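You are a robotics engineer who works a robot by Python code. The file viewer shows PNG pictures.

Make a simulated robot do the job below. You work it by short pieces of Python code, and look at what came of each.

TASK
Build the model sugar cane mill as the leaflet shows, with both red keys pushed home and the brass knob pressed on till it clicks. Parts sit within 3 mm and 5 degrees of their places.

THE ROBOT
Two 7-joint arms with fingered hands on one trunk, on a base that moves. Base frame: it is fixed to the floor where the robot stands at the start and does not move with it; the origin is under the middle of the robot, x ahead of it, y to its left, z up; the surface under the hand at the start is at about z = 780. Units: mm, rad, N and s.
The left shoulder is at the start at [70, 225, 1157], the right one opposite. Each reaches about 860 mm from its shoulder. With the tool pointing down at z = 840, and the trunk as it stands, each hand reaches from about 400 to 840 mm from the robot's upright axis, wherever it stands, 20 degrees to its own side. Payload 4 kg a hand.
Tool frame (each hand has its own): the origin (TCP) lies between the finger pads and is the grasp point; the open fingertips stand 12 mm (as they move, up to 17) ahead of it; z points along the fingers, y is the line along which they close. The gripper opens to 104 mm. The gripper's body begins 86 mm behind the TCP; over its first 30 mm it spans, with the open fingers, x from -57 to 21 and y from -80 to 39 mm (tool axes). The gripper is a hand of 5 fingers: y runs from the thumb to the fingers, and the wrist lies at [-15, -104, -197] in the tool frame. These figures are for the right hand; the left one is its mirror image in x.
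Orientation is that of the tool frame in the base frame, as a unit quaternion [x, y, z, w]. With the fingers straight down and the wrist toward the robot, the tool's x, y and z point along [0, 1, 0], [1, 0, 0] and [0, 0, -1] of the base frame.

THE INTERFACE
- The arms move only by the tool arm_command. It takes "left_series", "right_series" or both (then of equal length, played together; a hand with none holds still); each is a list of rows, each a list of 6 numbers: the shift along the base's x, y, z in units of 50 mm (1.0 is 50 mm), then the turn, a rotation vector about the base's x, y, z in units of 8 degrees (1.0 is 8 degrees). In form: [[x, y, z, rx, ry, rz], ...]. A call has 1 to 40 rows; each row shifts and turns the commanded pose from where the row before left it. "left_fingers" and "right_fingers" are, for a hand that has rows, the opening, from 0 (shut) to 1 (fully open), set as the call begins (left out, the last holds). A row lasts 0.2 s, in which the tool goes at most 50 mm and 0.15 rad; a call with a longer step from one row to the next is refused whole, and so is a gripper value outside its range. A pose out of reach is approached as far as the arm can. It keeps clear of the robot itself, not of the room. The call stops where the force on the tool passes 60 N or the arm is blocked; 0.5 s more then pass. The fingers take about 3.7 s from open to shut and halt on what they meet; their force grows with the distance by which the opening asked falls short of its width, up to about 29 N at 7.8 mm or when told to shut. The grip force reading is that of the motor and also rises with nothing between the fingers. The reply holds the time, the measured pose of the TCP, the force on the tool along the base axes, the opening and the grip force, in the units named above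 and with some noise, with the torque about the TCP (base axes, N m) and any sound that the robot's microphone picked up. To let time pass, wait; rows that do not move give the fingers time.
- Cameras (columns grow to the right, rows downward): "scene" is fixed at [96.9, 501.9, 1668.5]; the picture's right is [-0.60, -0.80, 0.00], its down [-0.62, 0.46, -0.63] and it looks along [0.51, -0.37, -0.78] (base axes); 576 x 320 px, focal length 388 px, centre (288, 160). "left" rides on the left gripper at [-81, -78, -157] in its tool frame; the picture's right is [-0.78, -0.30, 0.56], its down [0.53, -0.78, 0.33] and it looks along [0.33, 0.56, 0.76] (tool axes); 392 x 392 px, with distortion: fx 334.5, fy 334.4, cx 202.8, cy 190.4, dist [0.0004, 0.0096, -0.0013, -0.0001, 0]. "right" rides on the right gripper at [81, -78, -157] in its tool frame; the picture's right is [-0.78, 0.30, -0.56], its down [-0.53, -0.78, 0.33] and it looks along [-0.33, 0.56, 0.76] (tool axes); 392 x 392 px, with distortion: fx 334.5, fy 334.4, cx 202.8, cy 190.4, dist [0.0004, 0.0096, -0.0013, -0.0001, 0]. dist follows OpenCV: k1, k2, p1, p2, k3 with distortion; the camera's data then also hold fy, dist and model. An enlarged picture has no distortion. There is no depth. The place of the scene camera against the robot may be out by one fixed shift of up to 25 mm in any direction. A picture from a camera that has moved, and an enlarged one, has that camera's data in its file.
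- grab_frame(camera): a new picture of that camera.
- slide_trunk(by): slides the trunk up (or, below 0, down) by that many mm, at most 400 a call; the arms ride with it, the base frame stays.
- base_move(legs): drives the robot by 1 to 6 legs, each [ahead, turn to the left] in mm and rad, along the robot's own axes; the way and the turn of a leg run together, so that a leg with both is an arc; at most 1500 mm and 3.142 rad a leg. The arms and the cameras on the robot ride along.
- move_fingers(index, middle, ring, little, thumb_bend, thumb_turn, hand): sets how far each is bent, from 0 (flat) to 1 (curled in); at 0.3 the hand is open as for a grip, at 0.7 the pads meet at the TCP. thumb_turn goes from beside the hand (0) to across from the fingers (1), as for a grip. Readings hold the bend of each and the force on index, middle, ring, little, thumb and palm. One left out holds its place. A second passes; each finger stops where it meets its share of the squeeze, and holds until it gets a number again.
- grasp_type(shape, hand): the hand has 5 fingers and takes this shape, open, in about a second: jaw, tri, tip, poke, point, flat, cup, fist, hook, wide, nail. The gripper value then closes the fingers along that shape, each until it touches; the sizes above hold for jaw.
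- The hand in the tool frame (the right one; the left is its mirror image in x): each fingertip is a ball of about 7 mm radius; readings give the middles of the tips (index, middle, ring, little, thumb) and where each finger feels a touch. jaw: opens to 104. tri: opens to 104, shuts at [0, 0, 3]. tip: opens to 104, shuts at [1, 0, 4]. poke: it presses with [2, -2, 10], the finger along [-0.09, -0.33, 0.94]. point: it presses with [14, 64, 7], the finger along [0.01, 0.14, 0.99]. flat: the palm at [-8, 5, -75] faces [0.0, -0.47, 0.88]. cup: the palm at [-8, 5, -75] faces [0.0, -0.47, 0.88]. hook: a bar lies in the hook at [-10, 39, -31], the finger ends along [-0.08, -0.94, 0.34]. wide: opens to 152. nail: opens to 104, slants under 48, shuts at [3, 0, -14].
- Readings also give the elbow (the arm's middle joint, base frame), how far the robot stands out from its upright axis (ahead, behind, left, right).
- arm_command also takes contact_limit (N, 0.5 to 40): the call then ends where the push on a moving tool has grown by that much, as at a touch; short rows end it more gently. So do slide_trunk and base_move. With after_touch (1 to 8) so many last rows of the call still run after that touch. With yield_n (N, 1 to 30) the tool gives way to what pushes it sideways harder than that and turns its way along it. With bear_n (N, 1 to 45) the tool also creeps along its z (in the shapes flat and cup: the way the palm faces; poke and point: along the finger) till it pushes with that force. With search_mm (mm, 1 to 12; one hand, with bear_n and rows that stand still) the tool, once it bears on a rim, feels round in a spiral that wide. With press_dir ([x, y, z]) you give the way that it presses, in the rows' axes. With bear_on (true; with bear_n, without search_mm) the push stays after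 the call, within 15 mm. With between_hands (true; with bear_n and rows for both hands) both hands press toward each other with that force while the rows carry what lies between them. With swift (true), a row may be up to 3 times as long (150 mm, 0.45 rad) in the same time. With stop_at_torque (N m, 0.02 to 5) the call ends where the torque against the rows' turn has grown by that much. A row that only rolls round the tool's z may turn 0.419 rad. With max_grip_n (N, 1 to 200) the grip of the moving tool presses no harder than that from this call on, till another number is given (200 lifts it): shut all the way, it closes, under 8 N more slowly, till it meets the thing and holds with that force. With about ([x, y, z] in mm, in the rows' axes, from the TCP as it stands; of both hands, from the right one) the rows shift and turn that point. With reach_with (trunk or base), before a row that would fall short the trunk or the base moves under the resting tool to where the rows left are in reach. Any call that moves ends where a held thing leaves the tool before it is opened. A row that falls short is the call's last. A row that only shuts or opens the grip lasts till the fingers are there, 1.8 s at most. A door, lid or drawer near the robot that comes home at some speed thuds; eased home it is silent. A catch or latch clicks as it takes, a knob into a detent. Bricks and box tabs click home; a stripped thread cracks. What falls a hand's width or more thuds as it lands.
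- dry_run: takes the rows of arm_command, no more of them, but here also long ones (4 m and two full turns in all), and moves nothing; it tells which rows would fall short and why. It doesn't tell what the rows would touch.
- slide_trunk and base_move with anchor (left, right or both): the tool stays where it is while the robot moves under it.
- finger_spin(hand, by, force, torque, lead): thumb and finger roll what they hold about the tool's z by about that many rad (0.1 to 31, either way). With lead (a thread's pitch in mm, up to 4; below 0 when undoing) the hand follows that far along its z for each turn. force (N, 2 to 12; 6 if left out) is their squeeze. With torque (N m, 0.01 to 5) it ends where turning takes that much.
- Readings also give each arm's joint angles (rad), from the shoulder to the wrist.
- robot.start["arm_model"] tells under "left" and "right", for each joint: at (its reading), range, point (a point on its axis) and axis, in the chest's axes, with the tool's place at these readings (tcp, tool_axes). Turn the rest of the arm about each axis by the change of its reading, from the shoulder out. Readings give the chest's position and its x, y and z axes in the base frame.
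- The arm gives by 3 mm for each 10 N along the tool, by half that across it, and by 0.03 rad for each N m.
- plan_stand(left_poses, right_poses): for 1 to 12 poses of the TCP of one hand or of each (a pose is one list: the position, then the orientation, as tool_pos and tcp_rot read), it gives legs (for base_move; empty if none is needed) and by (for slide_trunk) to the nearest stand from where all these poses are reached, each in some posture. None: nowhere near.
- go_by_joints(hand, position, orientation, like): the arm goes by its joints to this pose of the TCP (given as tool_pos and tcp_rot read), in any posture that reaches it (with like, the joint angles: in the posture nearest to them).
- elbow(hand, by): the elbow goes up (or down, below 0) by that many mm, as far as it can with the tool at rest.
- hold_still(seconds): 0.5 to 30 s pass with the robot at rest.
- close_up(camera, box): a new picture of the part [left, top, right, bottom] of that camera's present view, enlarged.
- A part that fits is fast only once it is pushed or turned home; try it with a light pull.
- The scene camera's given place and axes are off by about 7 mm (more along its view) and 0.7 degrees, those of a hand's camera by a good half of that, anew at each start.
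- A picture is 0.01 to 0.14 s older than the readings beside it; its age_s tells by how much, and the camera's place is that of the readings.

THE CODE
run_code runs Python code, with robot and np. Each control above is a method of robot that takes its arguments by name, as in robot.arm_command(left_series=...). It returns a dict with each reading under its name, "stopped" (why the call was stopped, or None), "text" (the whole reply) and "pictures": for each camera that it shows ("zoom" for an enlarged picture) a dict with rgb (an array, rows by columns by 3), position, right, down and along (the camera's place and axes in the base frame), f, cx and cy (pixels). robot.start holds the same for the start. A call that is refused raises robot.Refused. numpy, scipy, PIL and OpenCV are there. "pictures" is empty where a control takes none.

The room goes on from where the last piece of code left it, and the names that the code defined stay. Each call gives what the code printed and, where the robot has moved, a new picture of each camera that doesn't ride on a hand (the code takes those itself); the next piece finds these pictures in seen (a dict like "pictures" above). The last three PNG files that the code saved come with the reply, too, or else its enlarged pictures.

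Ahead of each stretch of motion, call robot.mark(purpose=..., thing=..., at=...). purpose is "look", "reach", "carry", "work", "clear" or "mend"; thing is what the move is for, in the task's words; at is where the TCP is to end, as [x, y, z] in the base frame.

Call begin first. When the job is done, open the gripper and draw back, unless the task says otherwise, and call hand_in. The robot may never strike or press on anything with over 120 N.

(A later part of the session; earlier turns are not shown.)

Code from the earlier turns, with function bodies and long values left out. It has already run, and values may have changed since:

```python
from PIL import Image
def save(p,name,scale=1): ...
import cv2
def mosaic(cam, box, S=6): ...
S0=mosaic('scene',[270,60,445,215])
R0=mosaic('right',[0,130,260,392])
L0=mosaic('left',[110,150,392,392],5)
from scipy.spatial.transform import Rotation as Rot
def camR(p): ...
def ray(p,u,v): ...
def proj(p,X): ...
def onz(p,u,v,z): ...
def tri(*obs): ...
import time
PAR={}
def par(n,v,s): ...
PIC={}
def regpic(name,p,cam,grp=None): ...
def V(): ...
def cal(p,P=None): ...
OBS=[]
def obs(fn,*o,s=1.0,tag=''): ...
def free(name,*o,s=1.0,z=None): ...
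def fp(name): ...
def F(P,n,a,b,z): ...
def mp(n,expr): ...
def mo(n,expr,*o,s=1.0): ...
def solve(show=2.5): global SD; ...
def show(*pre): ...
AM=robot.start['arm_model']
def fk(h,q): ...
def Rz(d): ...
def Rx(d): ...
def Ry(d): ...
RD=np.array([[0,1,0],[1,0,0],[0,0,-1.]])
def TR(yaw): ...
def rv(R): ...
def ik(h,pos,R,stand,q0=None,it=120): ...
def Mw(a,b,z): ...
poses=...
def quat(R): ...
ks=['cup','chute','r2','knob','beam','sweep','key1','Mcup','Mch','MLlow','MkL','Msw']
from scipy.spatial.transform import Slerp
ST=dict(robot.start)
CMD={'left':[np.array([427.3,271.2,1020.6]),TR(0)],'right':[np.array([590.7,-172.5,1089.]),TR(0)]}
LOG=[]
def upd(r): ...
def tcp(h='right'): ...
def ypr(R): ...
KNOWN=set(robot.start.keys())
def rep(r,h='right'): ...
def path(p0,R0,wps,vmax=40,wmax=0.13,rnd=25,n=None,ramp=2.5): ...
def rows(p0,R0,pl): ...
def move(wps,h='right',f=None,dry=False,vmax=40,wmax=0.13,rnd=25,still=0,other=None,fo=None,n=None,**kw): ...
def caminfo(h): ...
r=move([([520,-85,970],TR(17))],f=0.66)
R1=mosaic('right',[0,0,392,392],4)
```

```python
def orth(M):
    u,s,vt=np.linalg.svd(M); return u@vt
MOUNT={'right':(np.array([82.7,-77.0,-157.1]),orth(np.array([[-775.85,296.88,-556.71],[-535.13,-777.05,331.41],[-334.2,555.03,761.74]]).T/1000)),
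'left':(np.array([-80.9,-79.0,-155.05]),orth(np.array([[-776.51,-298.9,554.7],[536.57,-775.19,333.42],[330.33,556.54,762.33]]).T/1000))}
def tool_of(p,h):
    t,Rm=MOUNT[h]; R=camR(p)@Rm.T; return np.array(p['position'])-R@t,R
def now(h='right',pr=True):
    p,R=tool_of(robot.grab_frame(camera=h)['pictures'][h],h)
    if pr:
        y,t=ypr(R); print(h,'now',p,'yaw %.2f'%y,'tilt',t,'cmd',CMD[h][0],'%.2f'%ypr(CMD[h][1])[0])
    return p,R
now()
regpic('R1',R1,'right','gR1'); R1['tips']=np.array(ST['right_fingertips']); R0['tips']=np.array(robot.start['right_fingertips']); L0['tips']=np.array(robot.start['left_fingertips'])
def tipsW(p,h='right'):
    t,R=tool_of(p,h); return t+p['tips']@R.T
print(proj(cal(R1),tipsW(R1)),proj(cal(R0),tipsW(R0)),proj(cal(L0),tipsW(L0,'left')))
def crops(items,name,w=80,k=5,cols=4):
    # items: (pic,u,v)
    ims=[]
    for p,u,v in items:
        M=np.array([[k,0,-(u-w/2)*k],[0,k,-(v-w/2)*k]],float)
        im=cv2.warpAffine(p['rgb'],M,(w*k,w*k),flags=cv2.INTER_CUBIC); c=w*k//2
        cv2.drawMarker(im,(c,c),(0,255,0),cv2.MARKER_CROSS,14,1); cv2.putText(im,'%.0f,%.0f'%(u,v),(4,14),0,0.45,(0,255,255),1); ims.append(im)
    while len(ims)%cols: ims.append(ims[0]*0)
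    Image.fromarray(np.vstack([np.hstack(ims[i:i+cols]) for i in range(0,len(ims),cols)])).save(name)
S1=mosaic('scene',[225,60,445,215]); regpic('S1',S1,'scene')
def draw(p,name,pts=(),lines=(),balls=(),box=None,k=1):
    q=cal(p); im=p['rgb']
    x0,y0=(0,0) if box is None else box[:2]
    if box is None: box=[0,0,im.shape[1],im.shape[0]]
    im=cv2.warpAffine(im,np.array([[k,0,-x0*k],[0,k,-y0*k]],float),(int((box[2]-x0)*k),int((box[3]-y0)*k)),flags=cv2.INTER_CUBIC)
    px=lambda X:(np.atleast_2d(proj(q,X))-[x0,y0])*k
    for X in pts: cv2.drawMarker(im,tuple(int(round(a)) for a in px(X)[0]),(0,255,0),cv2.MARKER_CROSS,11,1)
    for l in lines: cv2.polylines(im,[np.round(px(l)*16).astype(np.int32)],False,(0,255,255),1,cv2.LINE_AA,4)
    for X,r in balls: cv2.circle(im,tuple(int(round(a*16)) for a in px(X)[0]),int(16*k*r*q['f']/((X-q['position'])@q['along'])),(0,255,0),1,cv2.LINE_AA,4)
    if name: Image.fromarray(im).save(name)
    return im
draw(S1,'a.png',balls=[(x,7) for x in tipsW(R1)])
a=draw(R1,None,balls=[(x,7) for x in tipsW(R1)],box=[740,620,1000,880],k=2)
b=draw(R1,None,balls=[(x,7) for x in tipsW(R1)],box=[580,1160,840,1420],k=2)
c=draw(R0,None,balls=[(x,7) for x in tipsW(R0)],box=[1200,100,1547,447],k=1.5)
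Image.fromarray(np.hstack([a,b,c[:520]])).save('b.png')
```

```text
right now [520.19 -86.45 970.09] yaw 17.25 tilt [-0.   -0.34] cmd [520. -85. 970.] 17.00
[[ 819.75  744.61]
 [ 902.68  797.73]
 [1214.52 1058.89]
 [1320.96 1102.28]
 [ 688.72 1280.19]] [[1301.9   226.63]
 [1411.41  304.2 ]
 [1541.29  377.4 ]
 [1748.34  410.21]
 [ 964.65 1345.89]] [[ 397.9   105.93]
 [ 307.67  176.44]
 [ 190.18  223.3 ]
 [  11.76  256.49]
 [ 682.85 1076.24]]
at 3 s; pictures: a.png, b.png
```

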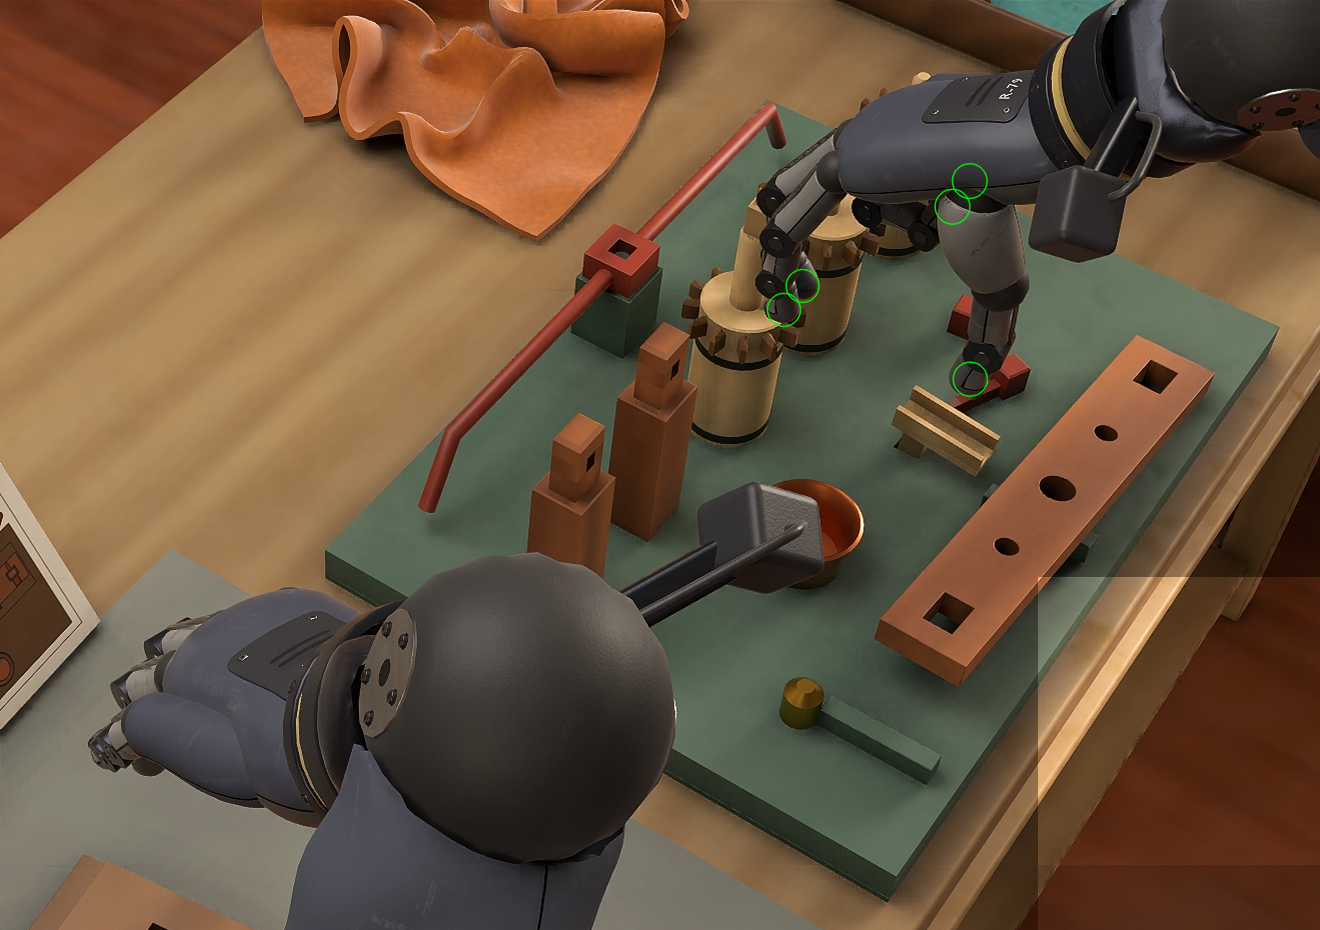

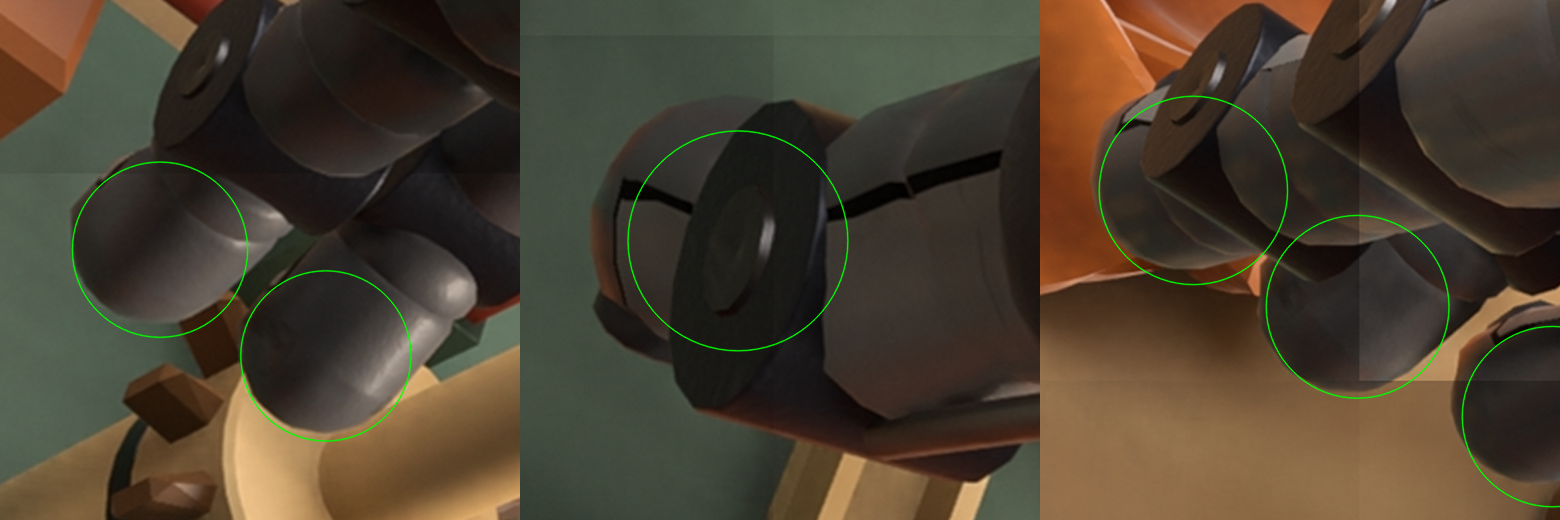

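```python
def circ(pn,cfn,rname,ptsl,s=1.0,tag=''):
    for (u,v) in ptsl:
        def fn(P,u=u,v=v):
            key=('_c',pn)
            if key not in P: 
                q=cal(PIC[pn],P); P[key]=(q['position'],np.array([q['right'],q['down'],q['along']]).T)
            o,Rc=P[key]; q=PIC[pn]; d=Rc@np.array([(u-q['cx'])/q['f'],(v-q['cy'])/q['f'],1.0])
            c=cfn(P); X=o+d*(c[2]-o[2])/d[2]-c
            return c+X/np.linalg.norm(X)*P[rname]
        OBS.append((pn,fn,u,v,s,tag or rname))
def tipobs(pn,hp,i,u,v,s=2,h='right'):
    X=tipsW(PIC[hp],h)[i]; obs(lambda P:X,(pn,u,v),s=s,tag='tip%d'%i)
tipobs('R1','R1',0,819.5,736.5,3);tipobs('R1','R1',1,903.5,793,3);tipobs('R0','R0',0,1299,216,4);tipobs('R0','R0',1,1407,299,4)
tipobs('S1','R1',0,783,308);tipobs('S1','R1',4,968,376)
tipobs('L0','L0',0,392,90,4,'left');tipobs('L0','L0',1,297,161,4,'left')
for n,v in dict(PA_x=615,PA_y=-58,PA_a=17,PB_x=595,PB_y=9,PB_a=17,P_ha=11,P_hb=13,P_zs=880,P_zt=912,P_ta=5.5,P_tb=8.5,P_ca=6.5,P_cb=9.5,P_zc=908,P_kb=3,P_k0=895,P_k1=902).items(): par(n,v,20)
mo('PB','-P_ha,P_hb,P_zs',('R1',307,486),('S0',307,514));mo('PB','-P_ha,-P_hb,P_zs',('R1',424,567),('S0',344,477));mo('PB','P_ha,-P_hb,P_zs',('R1',480,485));mo('PB','P_ha,P_hb,P_zs',('R1',369,404),('S0',263,492))
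mo('PB','-P_ha,P_hb,T_z',('R1',213,653));mo('PB','-P_ha,-P_hb,T_z',('R1',310,715))
mo('PB','-P_ta,P_tb,P_zt',('R1',407,381),('S0',309,451));mo('PB','-P_ta,-P_tb,P_zt',('R1',481,432),('S0',333,425));mo('PB','P_ta,-P_tb,P_zt',('R1',504,402),('S0',309,413));mo('PB','P_ta,P_tb,P_zt',('R1',430,350),('S0',283,438))
mo('PB','-P_ca,P_cb,P_zc',('R1',388,387));mo('PB','-P_ca,-P_cb,P_zc',('R1',479,456));mo('PB','P_ca,-P_cb,P_zc',('R1',513,409))
for e,a,b in [('P_kb,P_k1',(406,439),(698,648)),('-P_kb,P_k1',(433,459),(721,664)),('-P_kb,P_k0',(416,481),(701,682)),('P_kb,P_k0',(389,461),(679,665))]:
    mo('PB','-P_ca,'+e,('R1',)+a);mo('PA','-P_ca,'+e,('R1',)+b)
mo('PA','-P_ha,P_hb,P_zs',('R1',596,683),('S0',392,421));mo('PA','-P_ha,-P_hb,P_zs',('R1',697,754),('S0',425,386));mo('PA','P_ha,P_hb,P_zs',('R1',640,599),('S0',346,401))
mo('PA','-P_ha,P_hb,T_z',('R1',457,803),('S0',379,541));mo('PA','-P_ha,-P_hb,T_z',('R1',544,858),('S0',410,505));mo('PA','P_ha,P_hb,T_z',('R1',497,733),('S0',340,519))
mo('PA','-P_ta,P_tb,P_zt',('R1',710,603),('S0',393,358));mo('PA','-P_ta,-P_tb,P_zt',('R1',774,648),('S0',417,333));mo('PA','P_ta,-P_tb,P_zt',('R1',790,620),('S0',393,322));mo('PA','P_ta,P_tb,P_zt',('R1',727,571),('S0',369,346))
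mo('PA','-P_ca,P_cb,P_zc',('R1',694,611));mo('PA','-P_ca,-P_cb,P_zc',('R1',770,667))
mo('T','T_ha,T_hb,T_z',('R1',362,297))
for n,v in dict(B_x=485,B_y=-200,B_a=20,B_z=822,B_ha=22,B_hb=128,B_t=12,B_qa=8,B_qb=11).items(): par(n,v,20)
par('B_s',0,0.1)
def bo(a,b,dz,*o): mo('B',f'{a},{b},B_z+B_s*({b})+{dz}',*o)
bo('B_ha','B_hb',0,('R1',216,1237),('S0',609,621));bo('-B_ha','B_hb',0,('R1',69,1479),('S0',695,668));bo('B_ha','-B_hb',0,('R0',942,1535),('S0',867,335));bo('-B_ha','-B_hb',0,('S0',944,373))
bo('B_ha','B_hb+B_s*B_t','-B_t',('R1',196,1239),('S0',605,639));bo('-B_ha','B_hb+B_s*B_t','-B_t',('R1',52,1470),('S0',688,686))
bo('B_qa','M_q+B_qb',0,('R1',232,1341),('S0',653,617));bo('B_qa','M_q-B_qb',0,('R1',327,1389),('S0',675,592));bo('-B_qa','M_q-B_qb',0,('R1',284,1471),('S0',705,608));bo('-B_qa','M_q+B_qb',0,('R1',186,1425),('S0',683,634))
bo('B_qa','-M_q+B_qb',0,('S0',863,380));bo('B_qa','-M_q-B_qb',0,('S0',881,359));bo('-B_qa','-M_q-B_qb',0,('S0',908,373));bo('-B_qa','-M_q+B_qb',0,('S0',890,395))
bo(0,'M_p',0,('S0',736.5,546.5),('R1',495.5,1521.5));bo(0,0,0,('S0',787,488));bo(0,'-M_p',0,('S0',836,433))
free('knob',('R1',39,1091),('S0',535,686)); free('mat',('R1',368,150),('S1',172,549)); free('pinM',('R1',1135,772),s=1.5);free('chC',('R1',792,1456)); free('chD',('R1',724,1428),('R0',303,1393),('S0',712,461))
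for n,v in dict(K2_x=525,K2_y=-250,K2_a=75,K_z=820,K_ha=6,K_hb=6).items(): par(n,v,20)
mo('K2','K_ha,-K_hb,K_z',('R0',698,1253),('R1',958,1414),('S0',722,364),s=1.5);mo('K2','-K_ha,-K_hb,K_z',('R0',745,1288),('R1',985,1456),('S0',744,354),s=1.5);mo('K2','-K_ha,K_hb,K_z',('R0',711,1350),('R1',962,1494),('S0',760,368),s=1.5);mo('K2','K_ha,K_hb,K_z',('R0',664,1315),('R1',931,1453),('S0',738,378),s=1.5)
for n,v in dict(C_x=539,C_y=-96,C_z=828,C_R=24).items(): par(n,v,20)
cf=lambda P:np.array([P['C_x'],P['C_y'],P['C_z']])
circ('R1',cf,'C_R',[(497,956),(608.5,1072),(505,1186),(393,1068)],1.5); circ('S0',cf,'C_R',[(594.5,526),(530,479),(556,562)],1.5)
t=time.time();solve();print(time.time()-t); show('scene','left','right'); show('M_'); show('T_','H_');show('P');show('B_');show('K','C_');show('g')
for k in ['pinM','pin1','pin2','cloth','chA','chB','chC','chD','knob','mat']: print(k,fp(k))
```

```text
rms 1.13
 out S0 PB:-P_ha,P_hb,P_zs [2.66 2.41]
 out S0 PB:-P_ta,P_tb,P_zt [-1.86 -3.73]
 out R1 PB:-P_ta,-P_tb,P_zt [0.87 4.59]
 out S0 PB:-P_ta,-P_tb,P_zt [-5.03 -0.14]
 out S0 PB:P_ta,P_tb,P_zt [ 5.08 -0.78]
 out S0 PA:-P_ha,P_hb,P_zs [2.56 1.34]
 out S0 PA:P_ha,P_hb,P_zs [ 1.44 -2.77]
 out S0 PA:-P_ha,-P_hb,T_z [-2.32  2.54]
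 out S0 PA:P_ha,P_hb,T_z [-6.53 -0.66]
 out S0 PA:-P_ta,P_tb,P_zt [ 0.86 -4.4 ]
 out S0 PA:-P_ta,-P_tb,P_zt [-3.77 -0.36]
 out R1 PA:P_ta,-P_tb,P_zt [-1.31 -4.14]
 out S0 PA:P_ta,P_tb,P_zt [ 6.11 -1.76]
 out S0 B:B_ha,B_hb,B_z+B_s*(B_hb)+0 [ 1.46 -2.28]
3.4136552810668945
scene_t0=10.97±2.3, scene_r0=-5.98±1.9, scene_t1=11.22±1.9, scene_r1=-0.64±2.0, scene_t2=1.19±2.5, scene_r2=-1.07±1.7, left_t0=-1.14±0.8, left_r0=1.43±3.2, left_t1=1.01±0.9, left_r1=-2.16±2.5, left_t2=2.77±1.1, left_r2=-7.10±2.1, right_t0=2.40±0.5, right_r0=4.81±2.2, right_t1=6.09±0.6, right_r1=-4.66±1.8, right_t2=-0.46±1.2, right_r2=-6.56±1.6
M_x=475.68±1.3, M_y=383.31±1.1, M_a=25.29±0.1, M_zt=837.55±2.1, M_zp=803.44±2.2, M_p=51.55±0.3, M_q=107.18±0.5, M_qa=7.40±0.1, M_qb=10.30±0.1, M_ba=39.51±0.2, M_bb=133.87±0.6, M_pa=64.60±0.4, M_pf=150.00±30.0, M_pb=148.94±0.7, M_ca=53.66±0.3, M_ch=6.34±0.1
T_x=590.01±0.9, T_y=-152.94±0.7, T_a=17.17±0.1, T_z=802.69±1.3, T_ha=154.41±0.5, T_hb=208.84±0.7, H_x=708.22±1.1, H_y=-116.38±0.6, H_a=17.12±0.3, H_z=858.38±1.4, H_h=13.71±0.1
PA_x=603.47±0.9, PA_y=-45.30±0.4, PA_a=17.13±0.4, PB_x=582.90±0.9, PB_y=21.52±0.5, PB_a=17.00±0.3, P_ha=12.68±0.1, P_hb=13.66±0.1, P_zs=886.97±1.1, P_zt=921.92±1.1, P_ta=4.91±0.1, P_tb=8.16±0.1, P_ca=7.10±0.1, P_cb=9.88±0.1, P_zc=919.68±1.1, P_kb=3.03±0.1, P_k0=901.73±1.1, P_k1=910.50±1.1
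B_x=482.31±0.8, B_y=-199.82±0.7, B_a=14.98±0.1, B_z=827.05±1.4, B_ha=21.67±0.1, B_hb=130.73±0.5, B_t=13.29±0.5, B_qa=7.55±0.1, B_qb=10.46±0.1, B_s=0.09±0.0
K2_x=557.97±0.9, K2_y=-250.71±0.8, K2_a=81.39±0.8, K_z=817.58±1.5, K_ha=6.53±0.1, K_hb=6.36±0.1, C_x=536.89±1.1, C_y=-88.57±0.6, C_z=829.76±2.0, C_R=26.05±0.2
gR0_t0=0.27±0.4, gR0_r0=-0.23±0.9, gR0_t1=0.11±0.3, gR0_r1=-0.15±0.9, gR0_t2=-0.03±0.4, gR0_r2=-0.65±1.0, gL0_t0=-0.03±0.4, gL0_r0=0.06±1.0, gL0_t1=0.03±0.4, gL0_r1=-0.08±1.0, gL0_t2=0.06±0.4, gL0_r2=-0.23±1.0, gR1_t0=-0.21±0.4, gR1_r0=0.41±0.9, gR1_t1=-0.01±0.3, gR1_r1=-0.02±0.9, gR1_t2=0.02±0.4, gR1_r2=0.41±0.9
pinM [ 625.91 -121.17  954.35]
pin1 [ 649.2  -196.88  909.73]
pin2 [ 675.47 -281.98  910.18]
cloth [ 799.38 -139.44  786.78]
chA [ 561.85 -168.75  835.38]
chB [ 569.26 -190.83  830.91]
chC [ 523.84 -204.91  824.18]
chD [ 517.76 -186.23  823.21]
knob [469.15 -24.93 823.22]
mat [735.55 142.16 781.04]
at 3 s; pictures: none, as the robot has not moved
```

```python
for n,v in dict(M_ra=100,M_rR=22,M_rz=794).items(): par(n,v,20)
circ('L0',lambda P:F(P,'M',-P['M_ra'],0,P['M_zp']),'M_rR',[(835,927),(941,1050),(858,1155),(749,1010)],1.5)
circ('L0',lambda P:F(P,'M',-P['M_ra'],0,P['M_rz']),'M_rR',[(771,1020),(800,1118)],3)
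solve(9); show('M_r','M_z')
def ring(c,r,n=48,R=np.eye(3)): 
    a=np.linspace(0,2*np.pi,n+1); return np.array(c)+np.stack([r*np.cos(a),r*np.sin(a),0*a],1)@R.T
cup=cf(V()); g=cup+Rz(17)@[-1,0,-1]
robot.mark(purpose='reach',thing='copper pot',at=g.tolist())
r=move([(g+[0,0,70],TR(17)),(g,None)],vmax=28,ramp=None) if False else move([(g+[0,0,70],TR(17)),(g,None)],vmax=28)
now()
def shot(h,name,box=[0,0,392,392],S=3):
    p=mosaic(h,box,S); regpic(name,p,h,None if h=='scene' else 'g'+name)
    if h!='scene': p['tips']=np.array(ST[h+'_fingertips'])
    return p
R2=shot('right','R2',[60,100,330,370],4)
draw(R2,'a.png',lines=[ring(cup,V()['C_R'])],balls=[(x,7) for x in tipsW(R2)[[0,1,4]]])
```

```text
rms 1.11
M_zt=837.60±2.1, M_zp=803.50±2.2, M_ra=99.30±0.5, M_rR=21.39±0.2, M_rz=793.10±2.7
t 4.7 stop: None | right [535.8 -87.9 828.3] yaw 17.25 tilt [ 0.02 -0.16] cmd [535.94 -88.86 828.76] F [0.4, -1.0, -0.1] T [0.01, 0.01, -0.01] w 68.2 g 0.0 ff [0.0, 0.0, 0.0, 0.0, 0.0, 0.1] {"right joints allow a turn about the tool's z of": [1.047, -3.491]}
right now [534.41 -88.72 826.39] yaw 17.21 tilt [ 0.14 -0.25] cmd [535.94 -88.86 828.76] 17.00
at 5 s; pictures: scene, a.png
```

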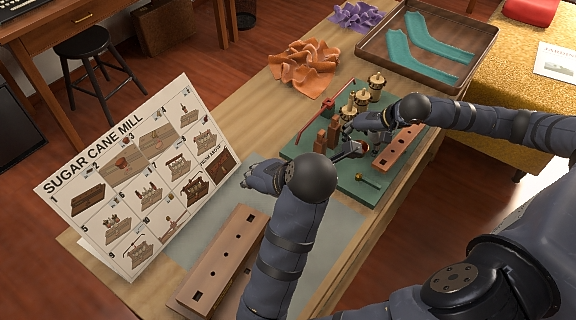

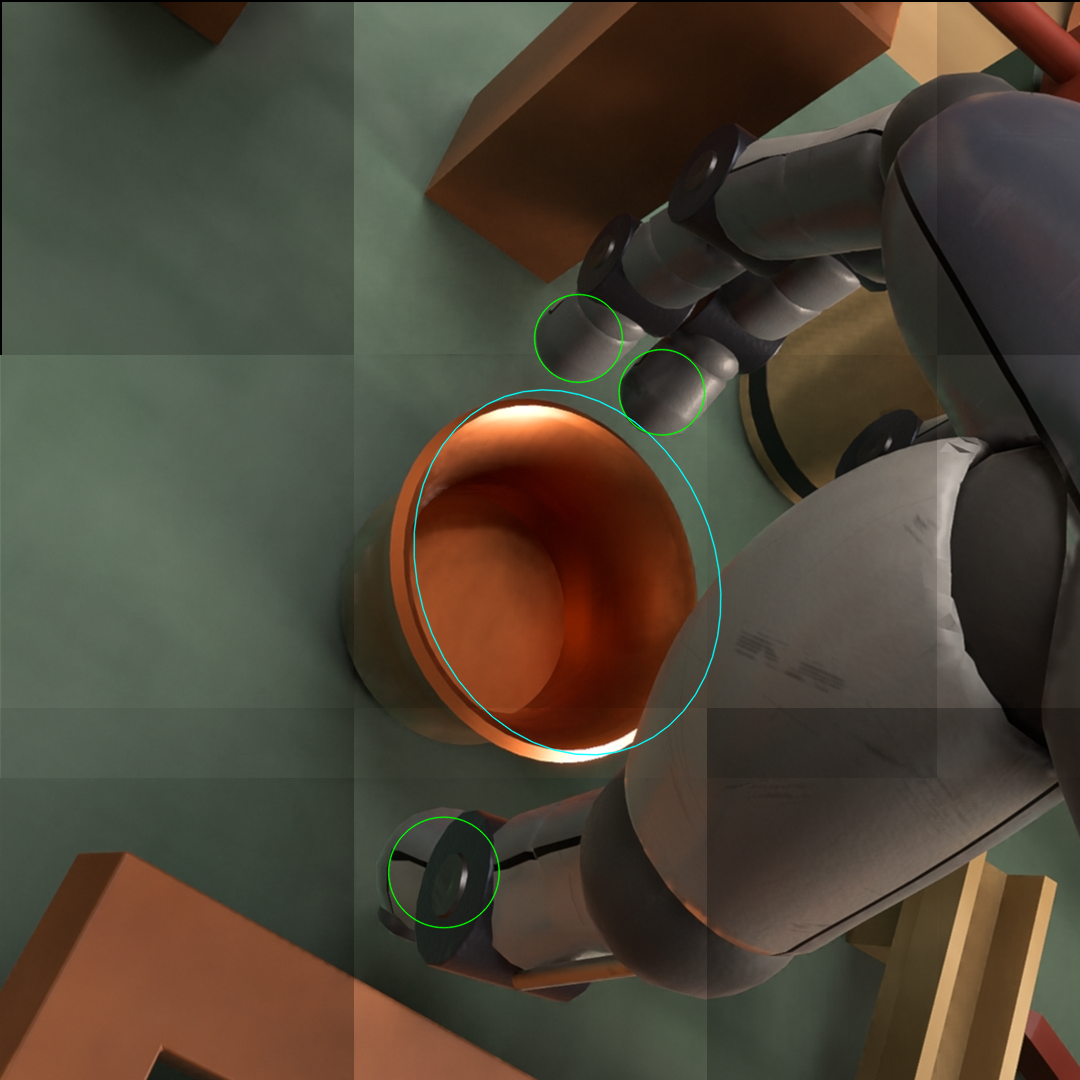

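```python
caminfo('right')
print(robot.dry_run(right_series=[[0]*6])['text']); t,R=tcp(); print(t+np.array(ST['right_fingertips'])@R.T)
def fkw(h,st=None):
    st=st or ST; t,R,_,_=fk(h,st[h+'_joint angles']); C=np.array(st['chest axes']).T; return C@t+st['chest position'],C@R
for l in LOG: print(fkw('right',l)[0],l['right_tool_pos'],l['chest position'],l['robot x, y, heading'])
mo('PA','-P_ha,P_hb,T_z',('R2',425,193));mo('PA','-P_ha,-P_hb,T_z',('R2',547,284));mo('PA','P_ha,P_hb,T_z',('R2',472,101));mo('PB','-P_ha,-P_hb,T_z',('R2',216,46));mo('PA','-P_ha,-P_hb,P_zs',('R2',891,48))
bo('B_ha','B_hb',0,('R2',127,852));bo('B_ha','B_hb+B_s*B_t','-B_t',('R2',78,855));bo('B_qa','M_q+B_qb',0,('R2',161,1044))
free('chB',('R2',1057,881))
circ('R2',cf,'C_R',[(520,398.5),(697,595),(570,764),(390,555)],1.5)
for g_ in ['gR0','gR1','gR2','gL0']:
    for i in range(3): PAR[f'{g_}_t{i}'][2]=1.2;PAR[f'{g_}_r{i}'][2]=0.002
solve(6);show('scene','right','g');show('C_','T_','M_z')
```

```text
right cam in tool [  82.14  -78.86 -155.16] [-776.9   295.17 -556.15 -534.11 -776.69  333.89 -333.4   556.44  761.06]
every row is in reach
right fingertips at the last pose, as now bent (base frame): [[572.0, -68.0, 825.0], [579.0, -85.0, 825.0], [536.0, -115.0, 884.0], [539.0, -125.0, 890.0], [496.0, -101.0, 826.0]]
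[[ 572.11  -67.21  824.41]
 [ 578.    -83.49  824.52]
 [ 535.73 -114.18  883.49]
 [ 538.68 -125.41  889.09]
 [ 496.07 -100.55  825.38]]
[ 589.14 -173.41 1089.21] [590.9, -172.7, 1088.5] [-1.1, -0.5, 1156.7] [-1.0, -0.6, -0.001]
[519.42 -84.55 970.92] [518.1, -84.8, 969.6] [0.2, 0.4, 1157.4] [-1.0, -0.6, -0.001]
[535.41 -87.97 829.82] [535.8, -87.9, 828.3] [0.1, 0.2, 1157.4] [-1.0, -0.6, -0.001]
rms 1.11
 out S0 PA:P_ha,P_hb,T_z [-6.36 -0.36]
 out S0 PA:P_ta,P_tb,P_zt [ 6.16 -1.78]
scene_t0=9.97±2.4, scene_r0=-5.97±1.9, scene_t1=11.44±1.9, scene_r1=-0.27±2.0, scene_t2=-1.16±2.8, scene_r2=0.41±1.7, right_t0=2.89±0.9, right_r0=3.95±2.3, right_t1=5.21±0.9, right_r1=-3.30±2.0, right_t2=-0.97±1.3, right_r2=-6.71±2.0, gR0_t0=0.00±0.9, gR0_r0=0.02±1.6, gR0_t1=0.79±0.8, gR0_r1=-1.79±1.9, gR0_t2=0.05±0.8, gR0_r2=-0.75±1.6, gL0_t0=-0.23±1.1, gL0_r0=0.35±1.9, gL0_t1=0.24±1.1, gL0_r1=-0.30±1.9, gL0_t2=0.59±1.2, gL0_r2=-0.79±2.0, gR1_t0=-1.01±0.8, gR1_r0=0.64±1.5, gR1_t1=0.78±0.8, gR1_r1=-0.66±1.6, gR1_t2=0.14±0.8, gR1_r2=1.96±1.5, gR2_t0=1.93±0.9, gR2_r0=-0.07±1.7, gR2_t1=-0.69±0.8, gR2_r1=2.00±1.9, gR2_t2=-0.41±0.8, gR2_r2=-2.18±1.7
M_zt=835.60±2.3, M_zp=801.33±2.4, T_x=590.01±0.9, T_y=-152.94±0.7, T_a=17.09±0.1, T_z=802.01±1.4, T_ha=154.88±0.5, T_hb=209.17±0.8, C_x=536.61±1.0, C_y=-88.46±0.6, C_z=829.82±1.6, C_R=26.05±0.2
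at 5 s; pictures: scene
```

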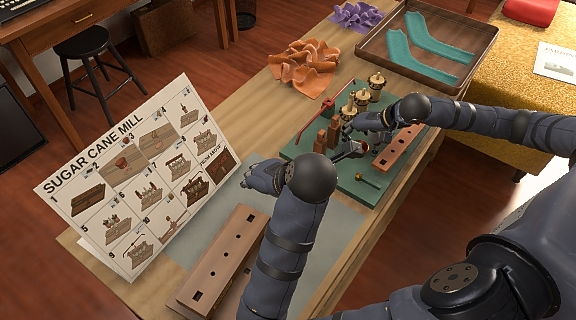

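```python
MOUNT['right']=(np.array([81.,-78,-157]),orth(np.array([[-776.2,296.0,-556.6],[-534.8,-776.7,332.7],[-333.9,555.9,761.2]]).T/1000))
MOUNT['left']=(np.array([-81.,-78,-157]),MOUNT['left'][1])
def repose(p,h,t,R):
    p.setdefault('orig',{k:p[k] for k in ('position','right','down','along')})
    p['position']=np.array(t)+R@MOUNT[h][0]; p['right'],p['down'],p['along']=(R@MOUNT[h][1]).T
Q=lambda q:Rot.from_quat(q).as_matrix()
repose(R0,'right',[590.95,-172.65,1088.5],Rot.from_quat([robot.start['right_tcp_rot'],LOG[0]['right_tcp_rot']]).mean().as_matrix())
repose(R1,'right',LOG[1]['right_tool_pos'],Q(LOG[1]['right_tcp_rot']))
repose(R2,'right',LOG[2]['right_tool_pos'],Q(LOG[2]['right_tcp_rot']))
repose(L0,'left',[427.4,271.5,1021.05],Q([0.706,0.708,0,0]))
print([ (l['left_tool_pos'],l['left_tcp_rot']) for l in LOG]); caminfo('left')
OBS[:]=[o for o in OBS if not o[5].startswith('tip')]
tipobs('R1','R1',0,819.5,736.5,3);tipobs('R1','R1',1,903.5,793,3);tipobs('R0','R0',0,1299,216,4);tipobs('R0','R0',1,1407,299,4)
tipobs('S1','R1',0,783,308);tipobs('S1','R1',4,968,376)
tipobs('L0','L0',0,392,90,4,'left');tipobs('L0','L0',1,297,161,4,'left')
solve(6);show('scene','right','left','g');show('C_','T_','M_z','mat')
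```

```text
[([427.3, 271.4, 1021.1], [0.706, 0.708, 0.0, 0.0]), ([427.6, 271.6, 1020.9], [0.706, 0.708, 0.0, 0.0]), ([427.5, 271.5, 1021.0], [0.706, 0.708, 0.0, 0.0])]
left cam in tool [ -80.98  -79.03 -155.  ] [-776.35 -298.92  554.92  536.69 -775.16  333.31  330.52  556.58  762.22]
rms 1.11
 out S0 PA:P_ha,P_hb,T_z [-6.27 -0.21]
 out S0 PA:P_ta,P_tb,P_zt [ 6.13 -1.67]
scene_t0=6.97±2.4, scene_r0=-5.77±1.9, scene_t1=13.18±1.9, scene_r1=1.64±2.0, scene_t2=-3.99±2.9, scene_r2=3.34±1.7, left_t0=-0.46±1.2, left_r0=0.64±3.3, left_t1=2.09±1.3, left_r1=-0.09±2.7, left_t2=5.77±1.7, left_r2=-2.81±2.5, right_t0=1.06±0.8, right_r0=1.58±2.3, right_t1=3.98±0.8, right_r1=-2.80±2.0, right_t2=-1.36±1.4, right_r2=-4.42±1.9, gR0_t0=0.73±0.8, gR0_r0=-0.95±1.7, gR0_t1=0.11±0.8, gR0_r1=-3.50±2.3, gR0_t2=-0.53±0.9, gR0_r2=-1.37±1.6, gL0_t0=-0.10±1.1, gL0_r0=0.10±1.9, gL0_t1=0.45±1.1, gL0_r1=-0.01±1.9, gL0_t2=0.93±1.3, gL0_r2=-0.43±1.9, gR1_t0=-0.06±0.8, gR1_r0=1.75±1.6, gR1_t1=0.04±0.8, gR1_r1=0.84±1.6, gR1_t2=0.55±0.8, gR1_r2=1.81±1.5, gR2_t0=-0.40±0.8, gR2_r0=-0.43±1.7, gR2_t1=0.58±0.8, gR2_r1=1.47±1.8, gR2_t2=-0.32±0.8, gR2_r2=-1.04±1.6
M_zt=831.83±2.4, M_zp=797.24±2.5, T_x=588.66±1.0, T_y=-152.03±0.8, T_a=16.89±0.1, T_z=800.96±1.4, T_ha=155.29±0.6, T_hb=209.76±0.8, mat_x=736.50±1.5, mat_y=143.71±0.8, mat_z=779.30±1.7, C_x=535.26±1.0, C_y=-87.14±0.6, C_z=828.94±1.7, C_R=26.11±0.2
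at 5 s; pictures: none, as the robot has not moved
```

```python
for g_ in ['gR0','gR1','gR2','gL0']:
    for i in range(3): PAR[f'{g_}_t{i}'][2]=0.6
def regpic(name,p,cam,grp=None):
    p['cam']=cam; p['grp']=grp; PIC[name]=p
def usepic(*ns):
    for n in ns:
        g=PIC[n]['grp']
        if g and f'{g}_t0' not in PAR:
            for i in range(3): par(f'{g}_t{i}',0,0.6); par(f'{g}_r{i}',0,0.002)
def shot(h,name,box=[0,0,392,392],S=3):
    p=mosaic(h,box,S); regpic(name,p,h,None if h=='scene' else 'g'+name)
    if h!='scene': p['tips']=np.array(ST[h+'_fingertips']); repose(p,h,*tcp(h))
    p['tcpR']=tcp('right'); p['box']=box; p['S']=S
    return p
def grip(f,h='right',n=1,**kw):
    r=upd(robot.arm_command(**{h+'_series':[[0]*6]*n,h+'_fingers':float(f)},**kw)); rep(r,h); print('tips',np.array(ST[h+'_fingertips'])[[0,1,4]].tolist()); return r
r=grip(0.35,max_grip_n=10)
caminfo('right')
R3=shot('right','R3',[60,100,330,370],3)
draw(R3,'a.png',lines=[ring(cf(V()),V()['C_R'])],balls=[(x,7) for x in tipsW(R3)[[0,1,4]]])
```

```text
t 6.0 stop: None | right [535.8 -87.7 828.4] yaw 17.25 tilt [ 0.12 -0.23] cmd [535.94 -88.86 828.76] F [-0.3, 0.1, 0.7] T [-0.02, 0.02, -0.01] w 42.4 g 10.0 ff [4.8, 3.6, 0.1, 0.1, 8.1, 0.1] {'left_mean force': [-0.07, 0.05, -0.17], 'right_mean force': [-0.04, -0.19, 0.06], 'right_touch': [[7.4, 24.1, 2.0], [-6.5, 22.4, 2.0], None, None, [-0.6, -23.9, -1.3]], "right joints allow a turn about the tool's z of": [1.047, -3.491]}
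tips [[9.6, 28.0, 3.9], [-8.9, 27.9, 4.2], [0.0, -28.6, 2.9]]
right cam in tool [  82.32  -78.61 -155.19] [-776.52  295.93 -556.27 -534.14 -777.47  332.01 -334.24  554.94  761.79]
at 6 s; pictures: scene, a.png
```

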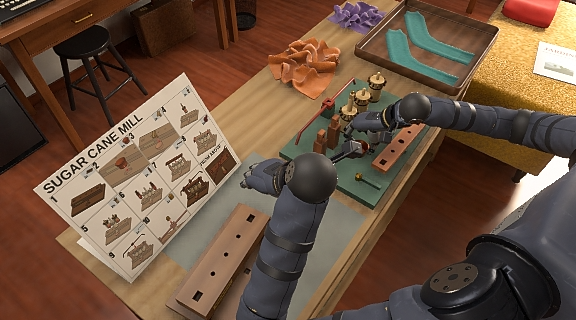

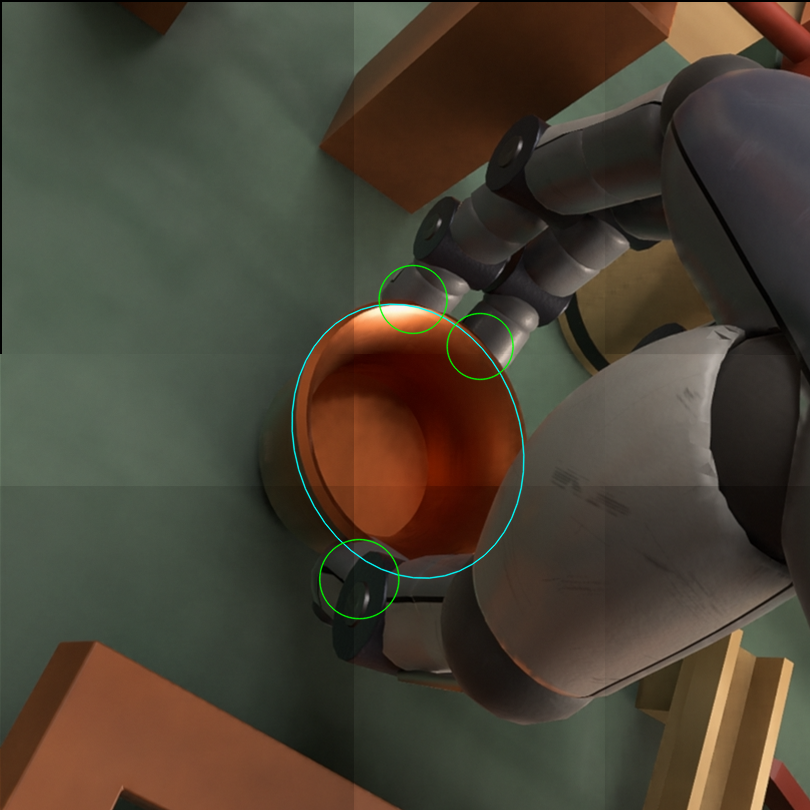

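```python
t,R=tcp(); cup_in=R.T@(cf(V())-t); print(cup_in)
robot.mark(purpose='carry',thing='copper pot',at=Mw(-V()['M_ra'],0,815).tolist())
r=upd(robot.slide_trunk(by=135)); rep(r)
assert r['stopped'] is None and tcp()[0][2]>955 and ST['right_finger forces'][4]>3
r=upd(robot.base_move(legs=[[0,float(np.radians(42))]])); rep(r); rep(r,'left'); print(ST['robot x, y, heading'],ST['chest position'])
def sync(h):
    t,R=tcp(h); CMD[h]=[t,R]
R4=shot('right','R4',[0,0,392,392],3)
def boxl(n,ha,hb,z,a0=0,b0=0):
    P=V(); return np.array([F(P,n,a0+i*ha,b0+j*hb,z) for i,j in [(1,1),(1,-1),(-1,-1),(-1,1),(1,1)]])
def milllines():
    P=V(); z=P['M_zt']
    return [boxl('M',P['M_ba'],P['M_bb'],z),boxl('M',P['M_qa'],P['M_qb'],z,0,P['M_q']),boxl('M',P['M_qa'],P['M_qb'],z,0,-P['M_q']),boxl('M',P['M_ch'],P['M_ch'],P['M_zp'],-P['M_ca']),ring(Mw(-P['M_ra'],0,P['M_zp']),P['M_rR'])]+[ring(Mw(0,b*P['M_p'],z),5.3) for b in (-1,0,1)]
draw(R4,'a.png',lines=milllines())
S2=shot('scene','S2',[150,150,350,320],6); draw(S2,'b.png',lines=milllines())
```

```text
[ 0.7  -0.35 -0.54]
t 8.2 stop: None | right [536.3 -88.6 963.6] yaw 17.25 tilt [ 0.12 -0.23] cmd [535.94 -88.86 828.76] F [0.2, -0.4, -0.8] T [0.01, 0.04, -0.02] w 42.4 g 10.4 ff [4.7, 3.5, 0.0, 0.1, 8.1, 0.0] {'right_touch': [[7.0, 23.8, 2.4], [-7.1, 22.2, 1.3], None, None, [-0.2, -24.6, -0.8]]}
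t 10.7 stop: None | right [456.4 292.2 963.9] yaw 59.26 tilt [ 0.19 -0.17] cmd [535.94 -88.86 828.76] F [0.4, 0.9, -0.5] T [-0.03, 0.02, 0.03] w 42.4 g 10.0 ff [4.8, 3.6, 0.0, 0.1, 8.2, 0.0] {'right_touch': [[7.1, 23.4, 1.9], [-7.2, 22.3, 2.4], None, None, [0.5, -23.6, -1.1]]}
t 10.7 stop: None | left [ 136.4  487.8 1155.7] yaw 41.95 tilt [ 0.06 -0.15] cmd [ 427.3  271.2 1020.6] F [1.0, -0.3, 0.3] T [0.01, 0.02, 0.02] w 103.4 g 0.1 ff [0.0, 0.0, 0.0, 0.1, 0.0, 0.1] {'right_touch': [[7.1, 23.4, 1.9], [-7.2, 22.3, 2.4], None, None, [0.5, -23.6, -1.1]]}
[-1.8, -1.4, 0.728] [0.7, 0.3, 1291.5]
at 11 s; pictures: scene, a.png, b.png
```

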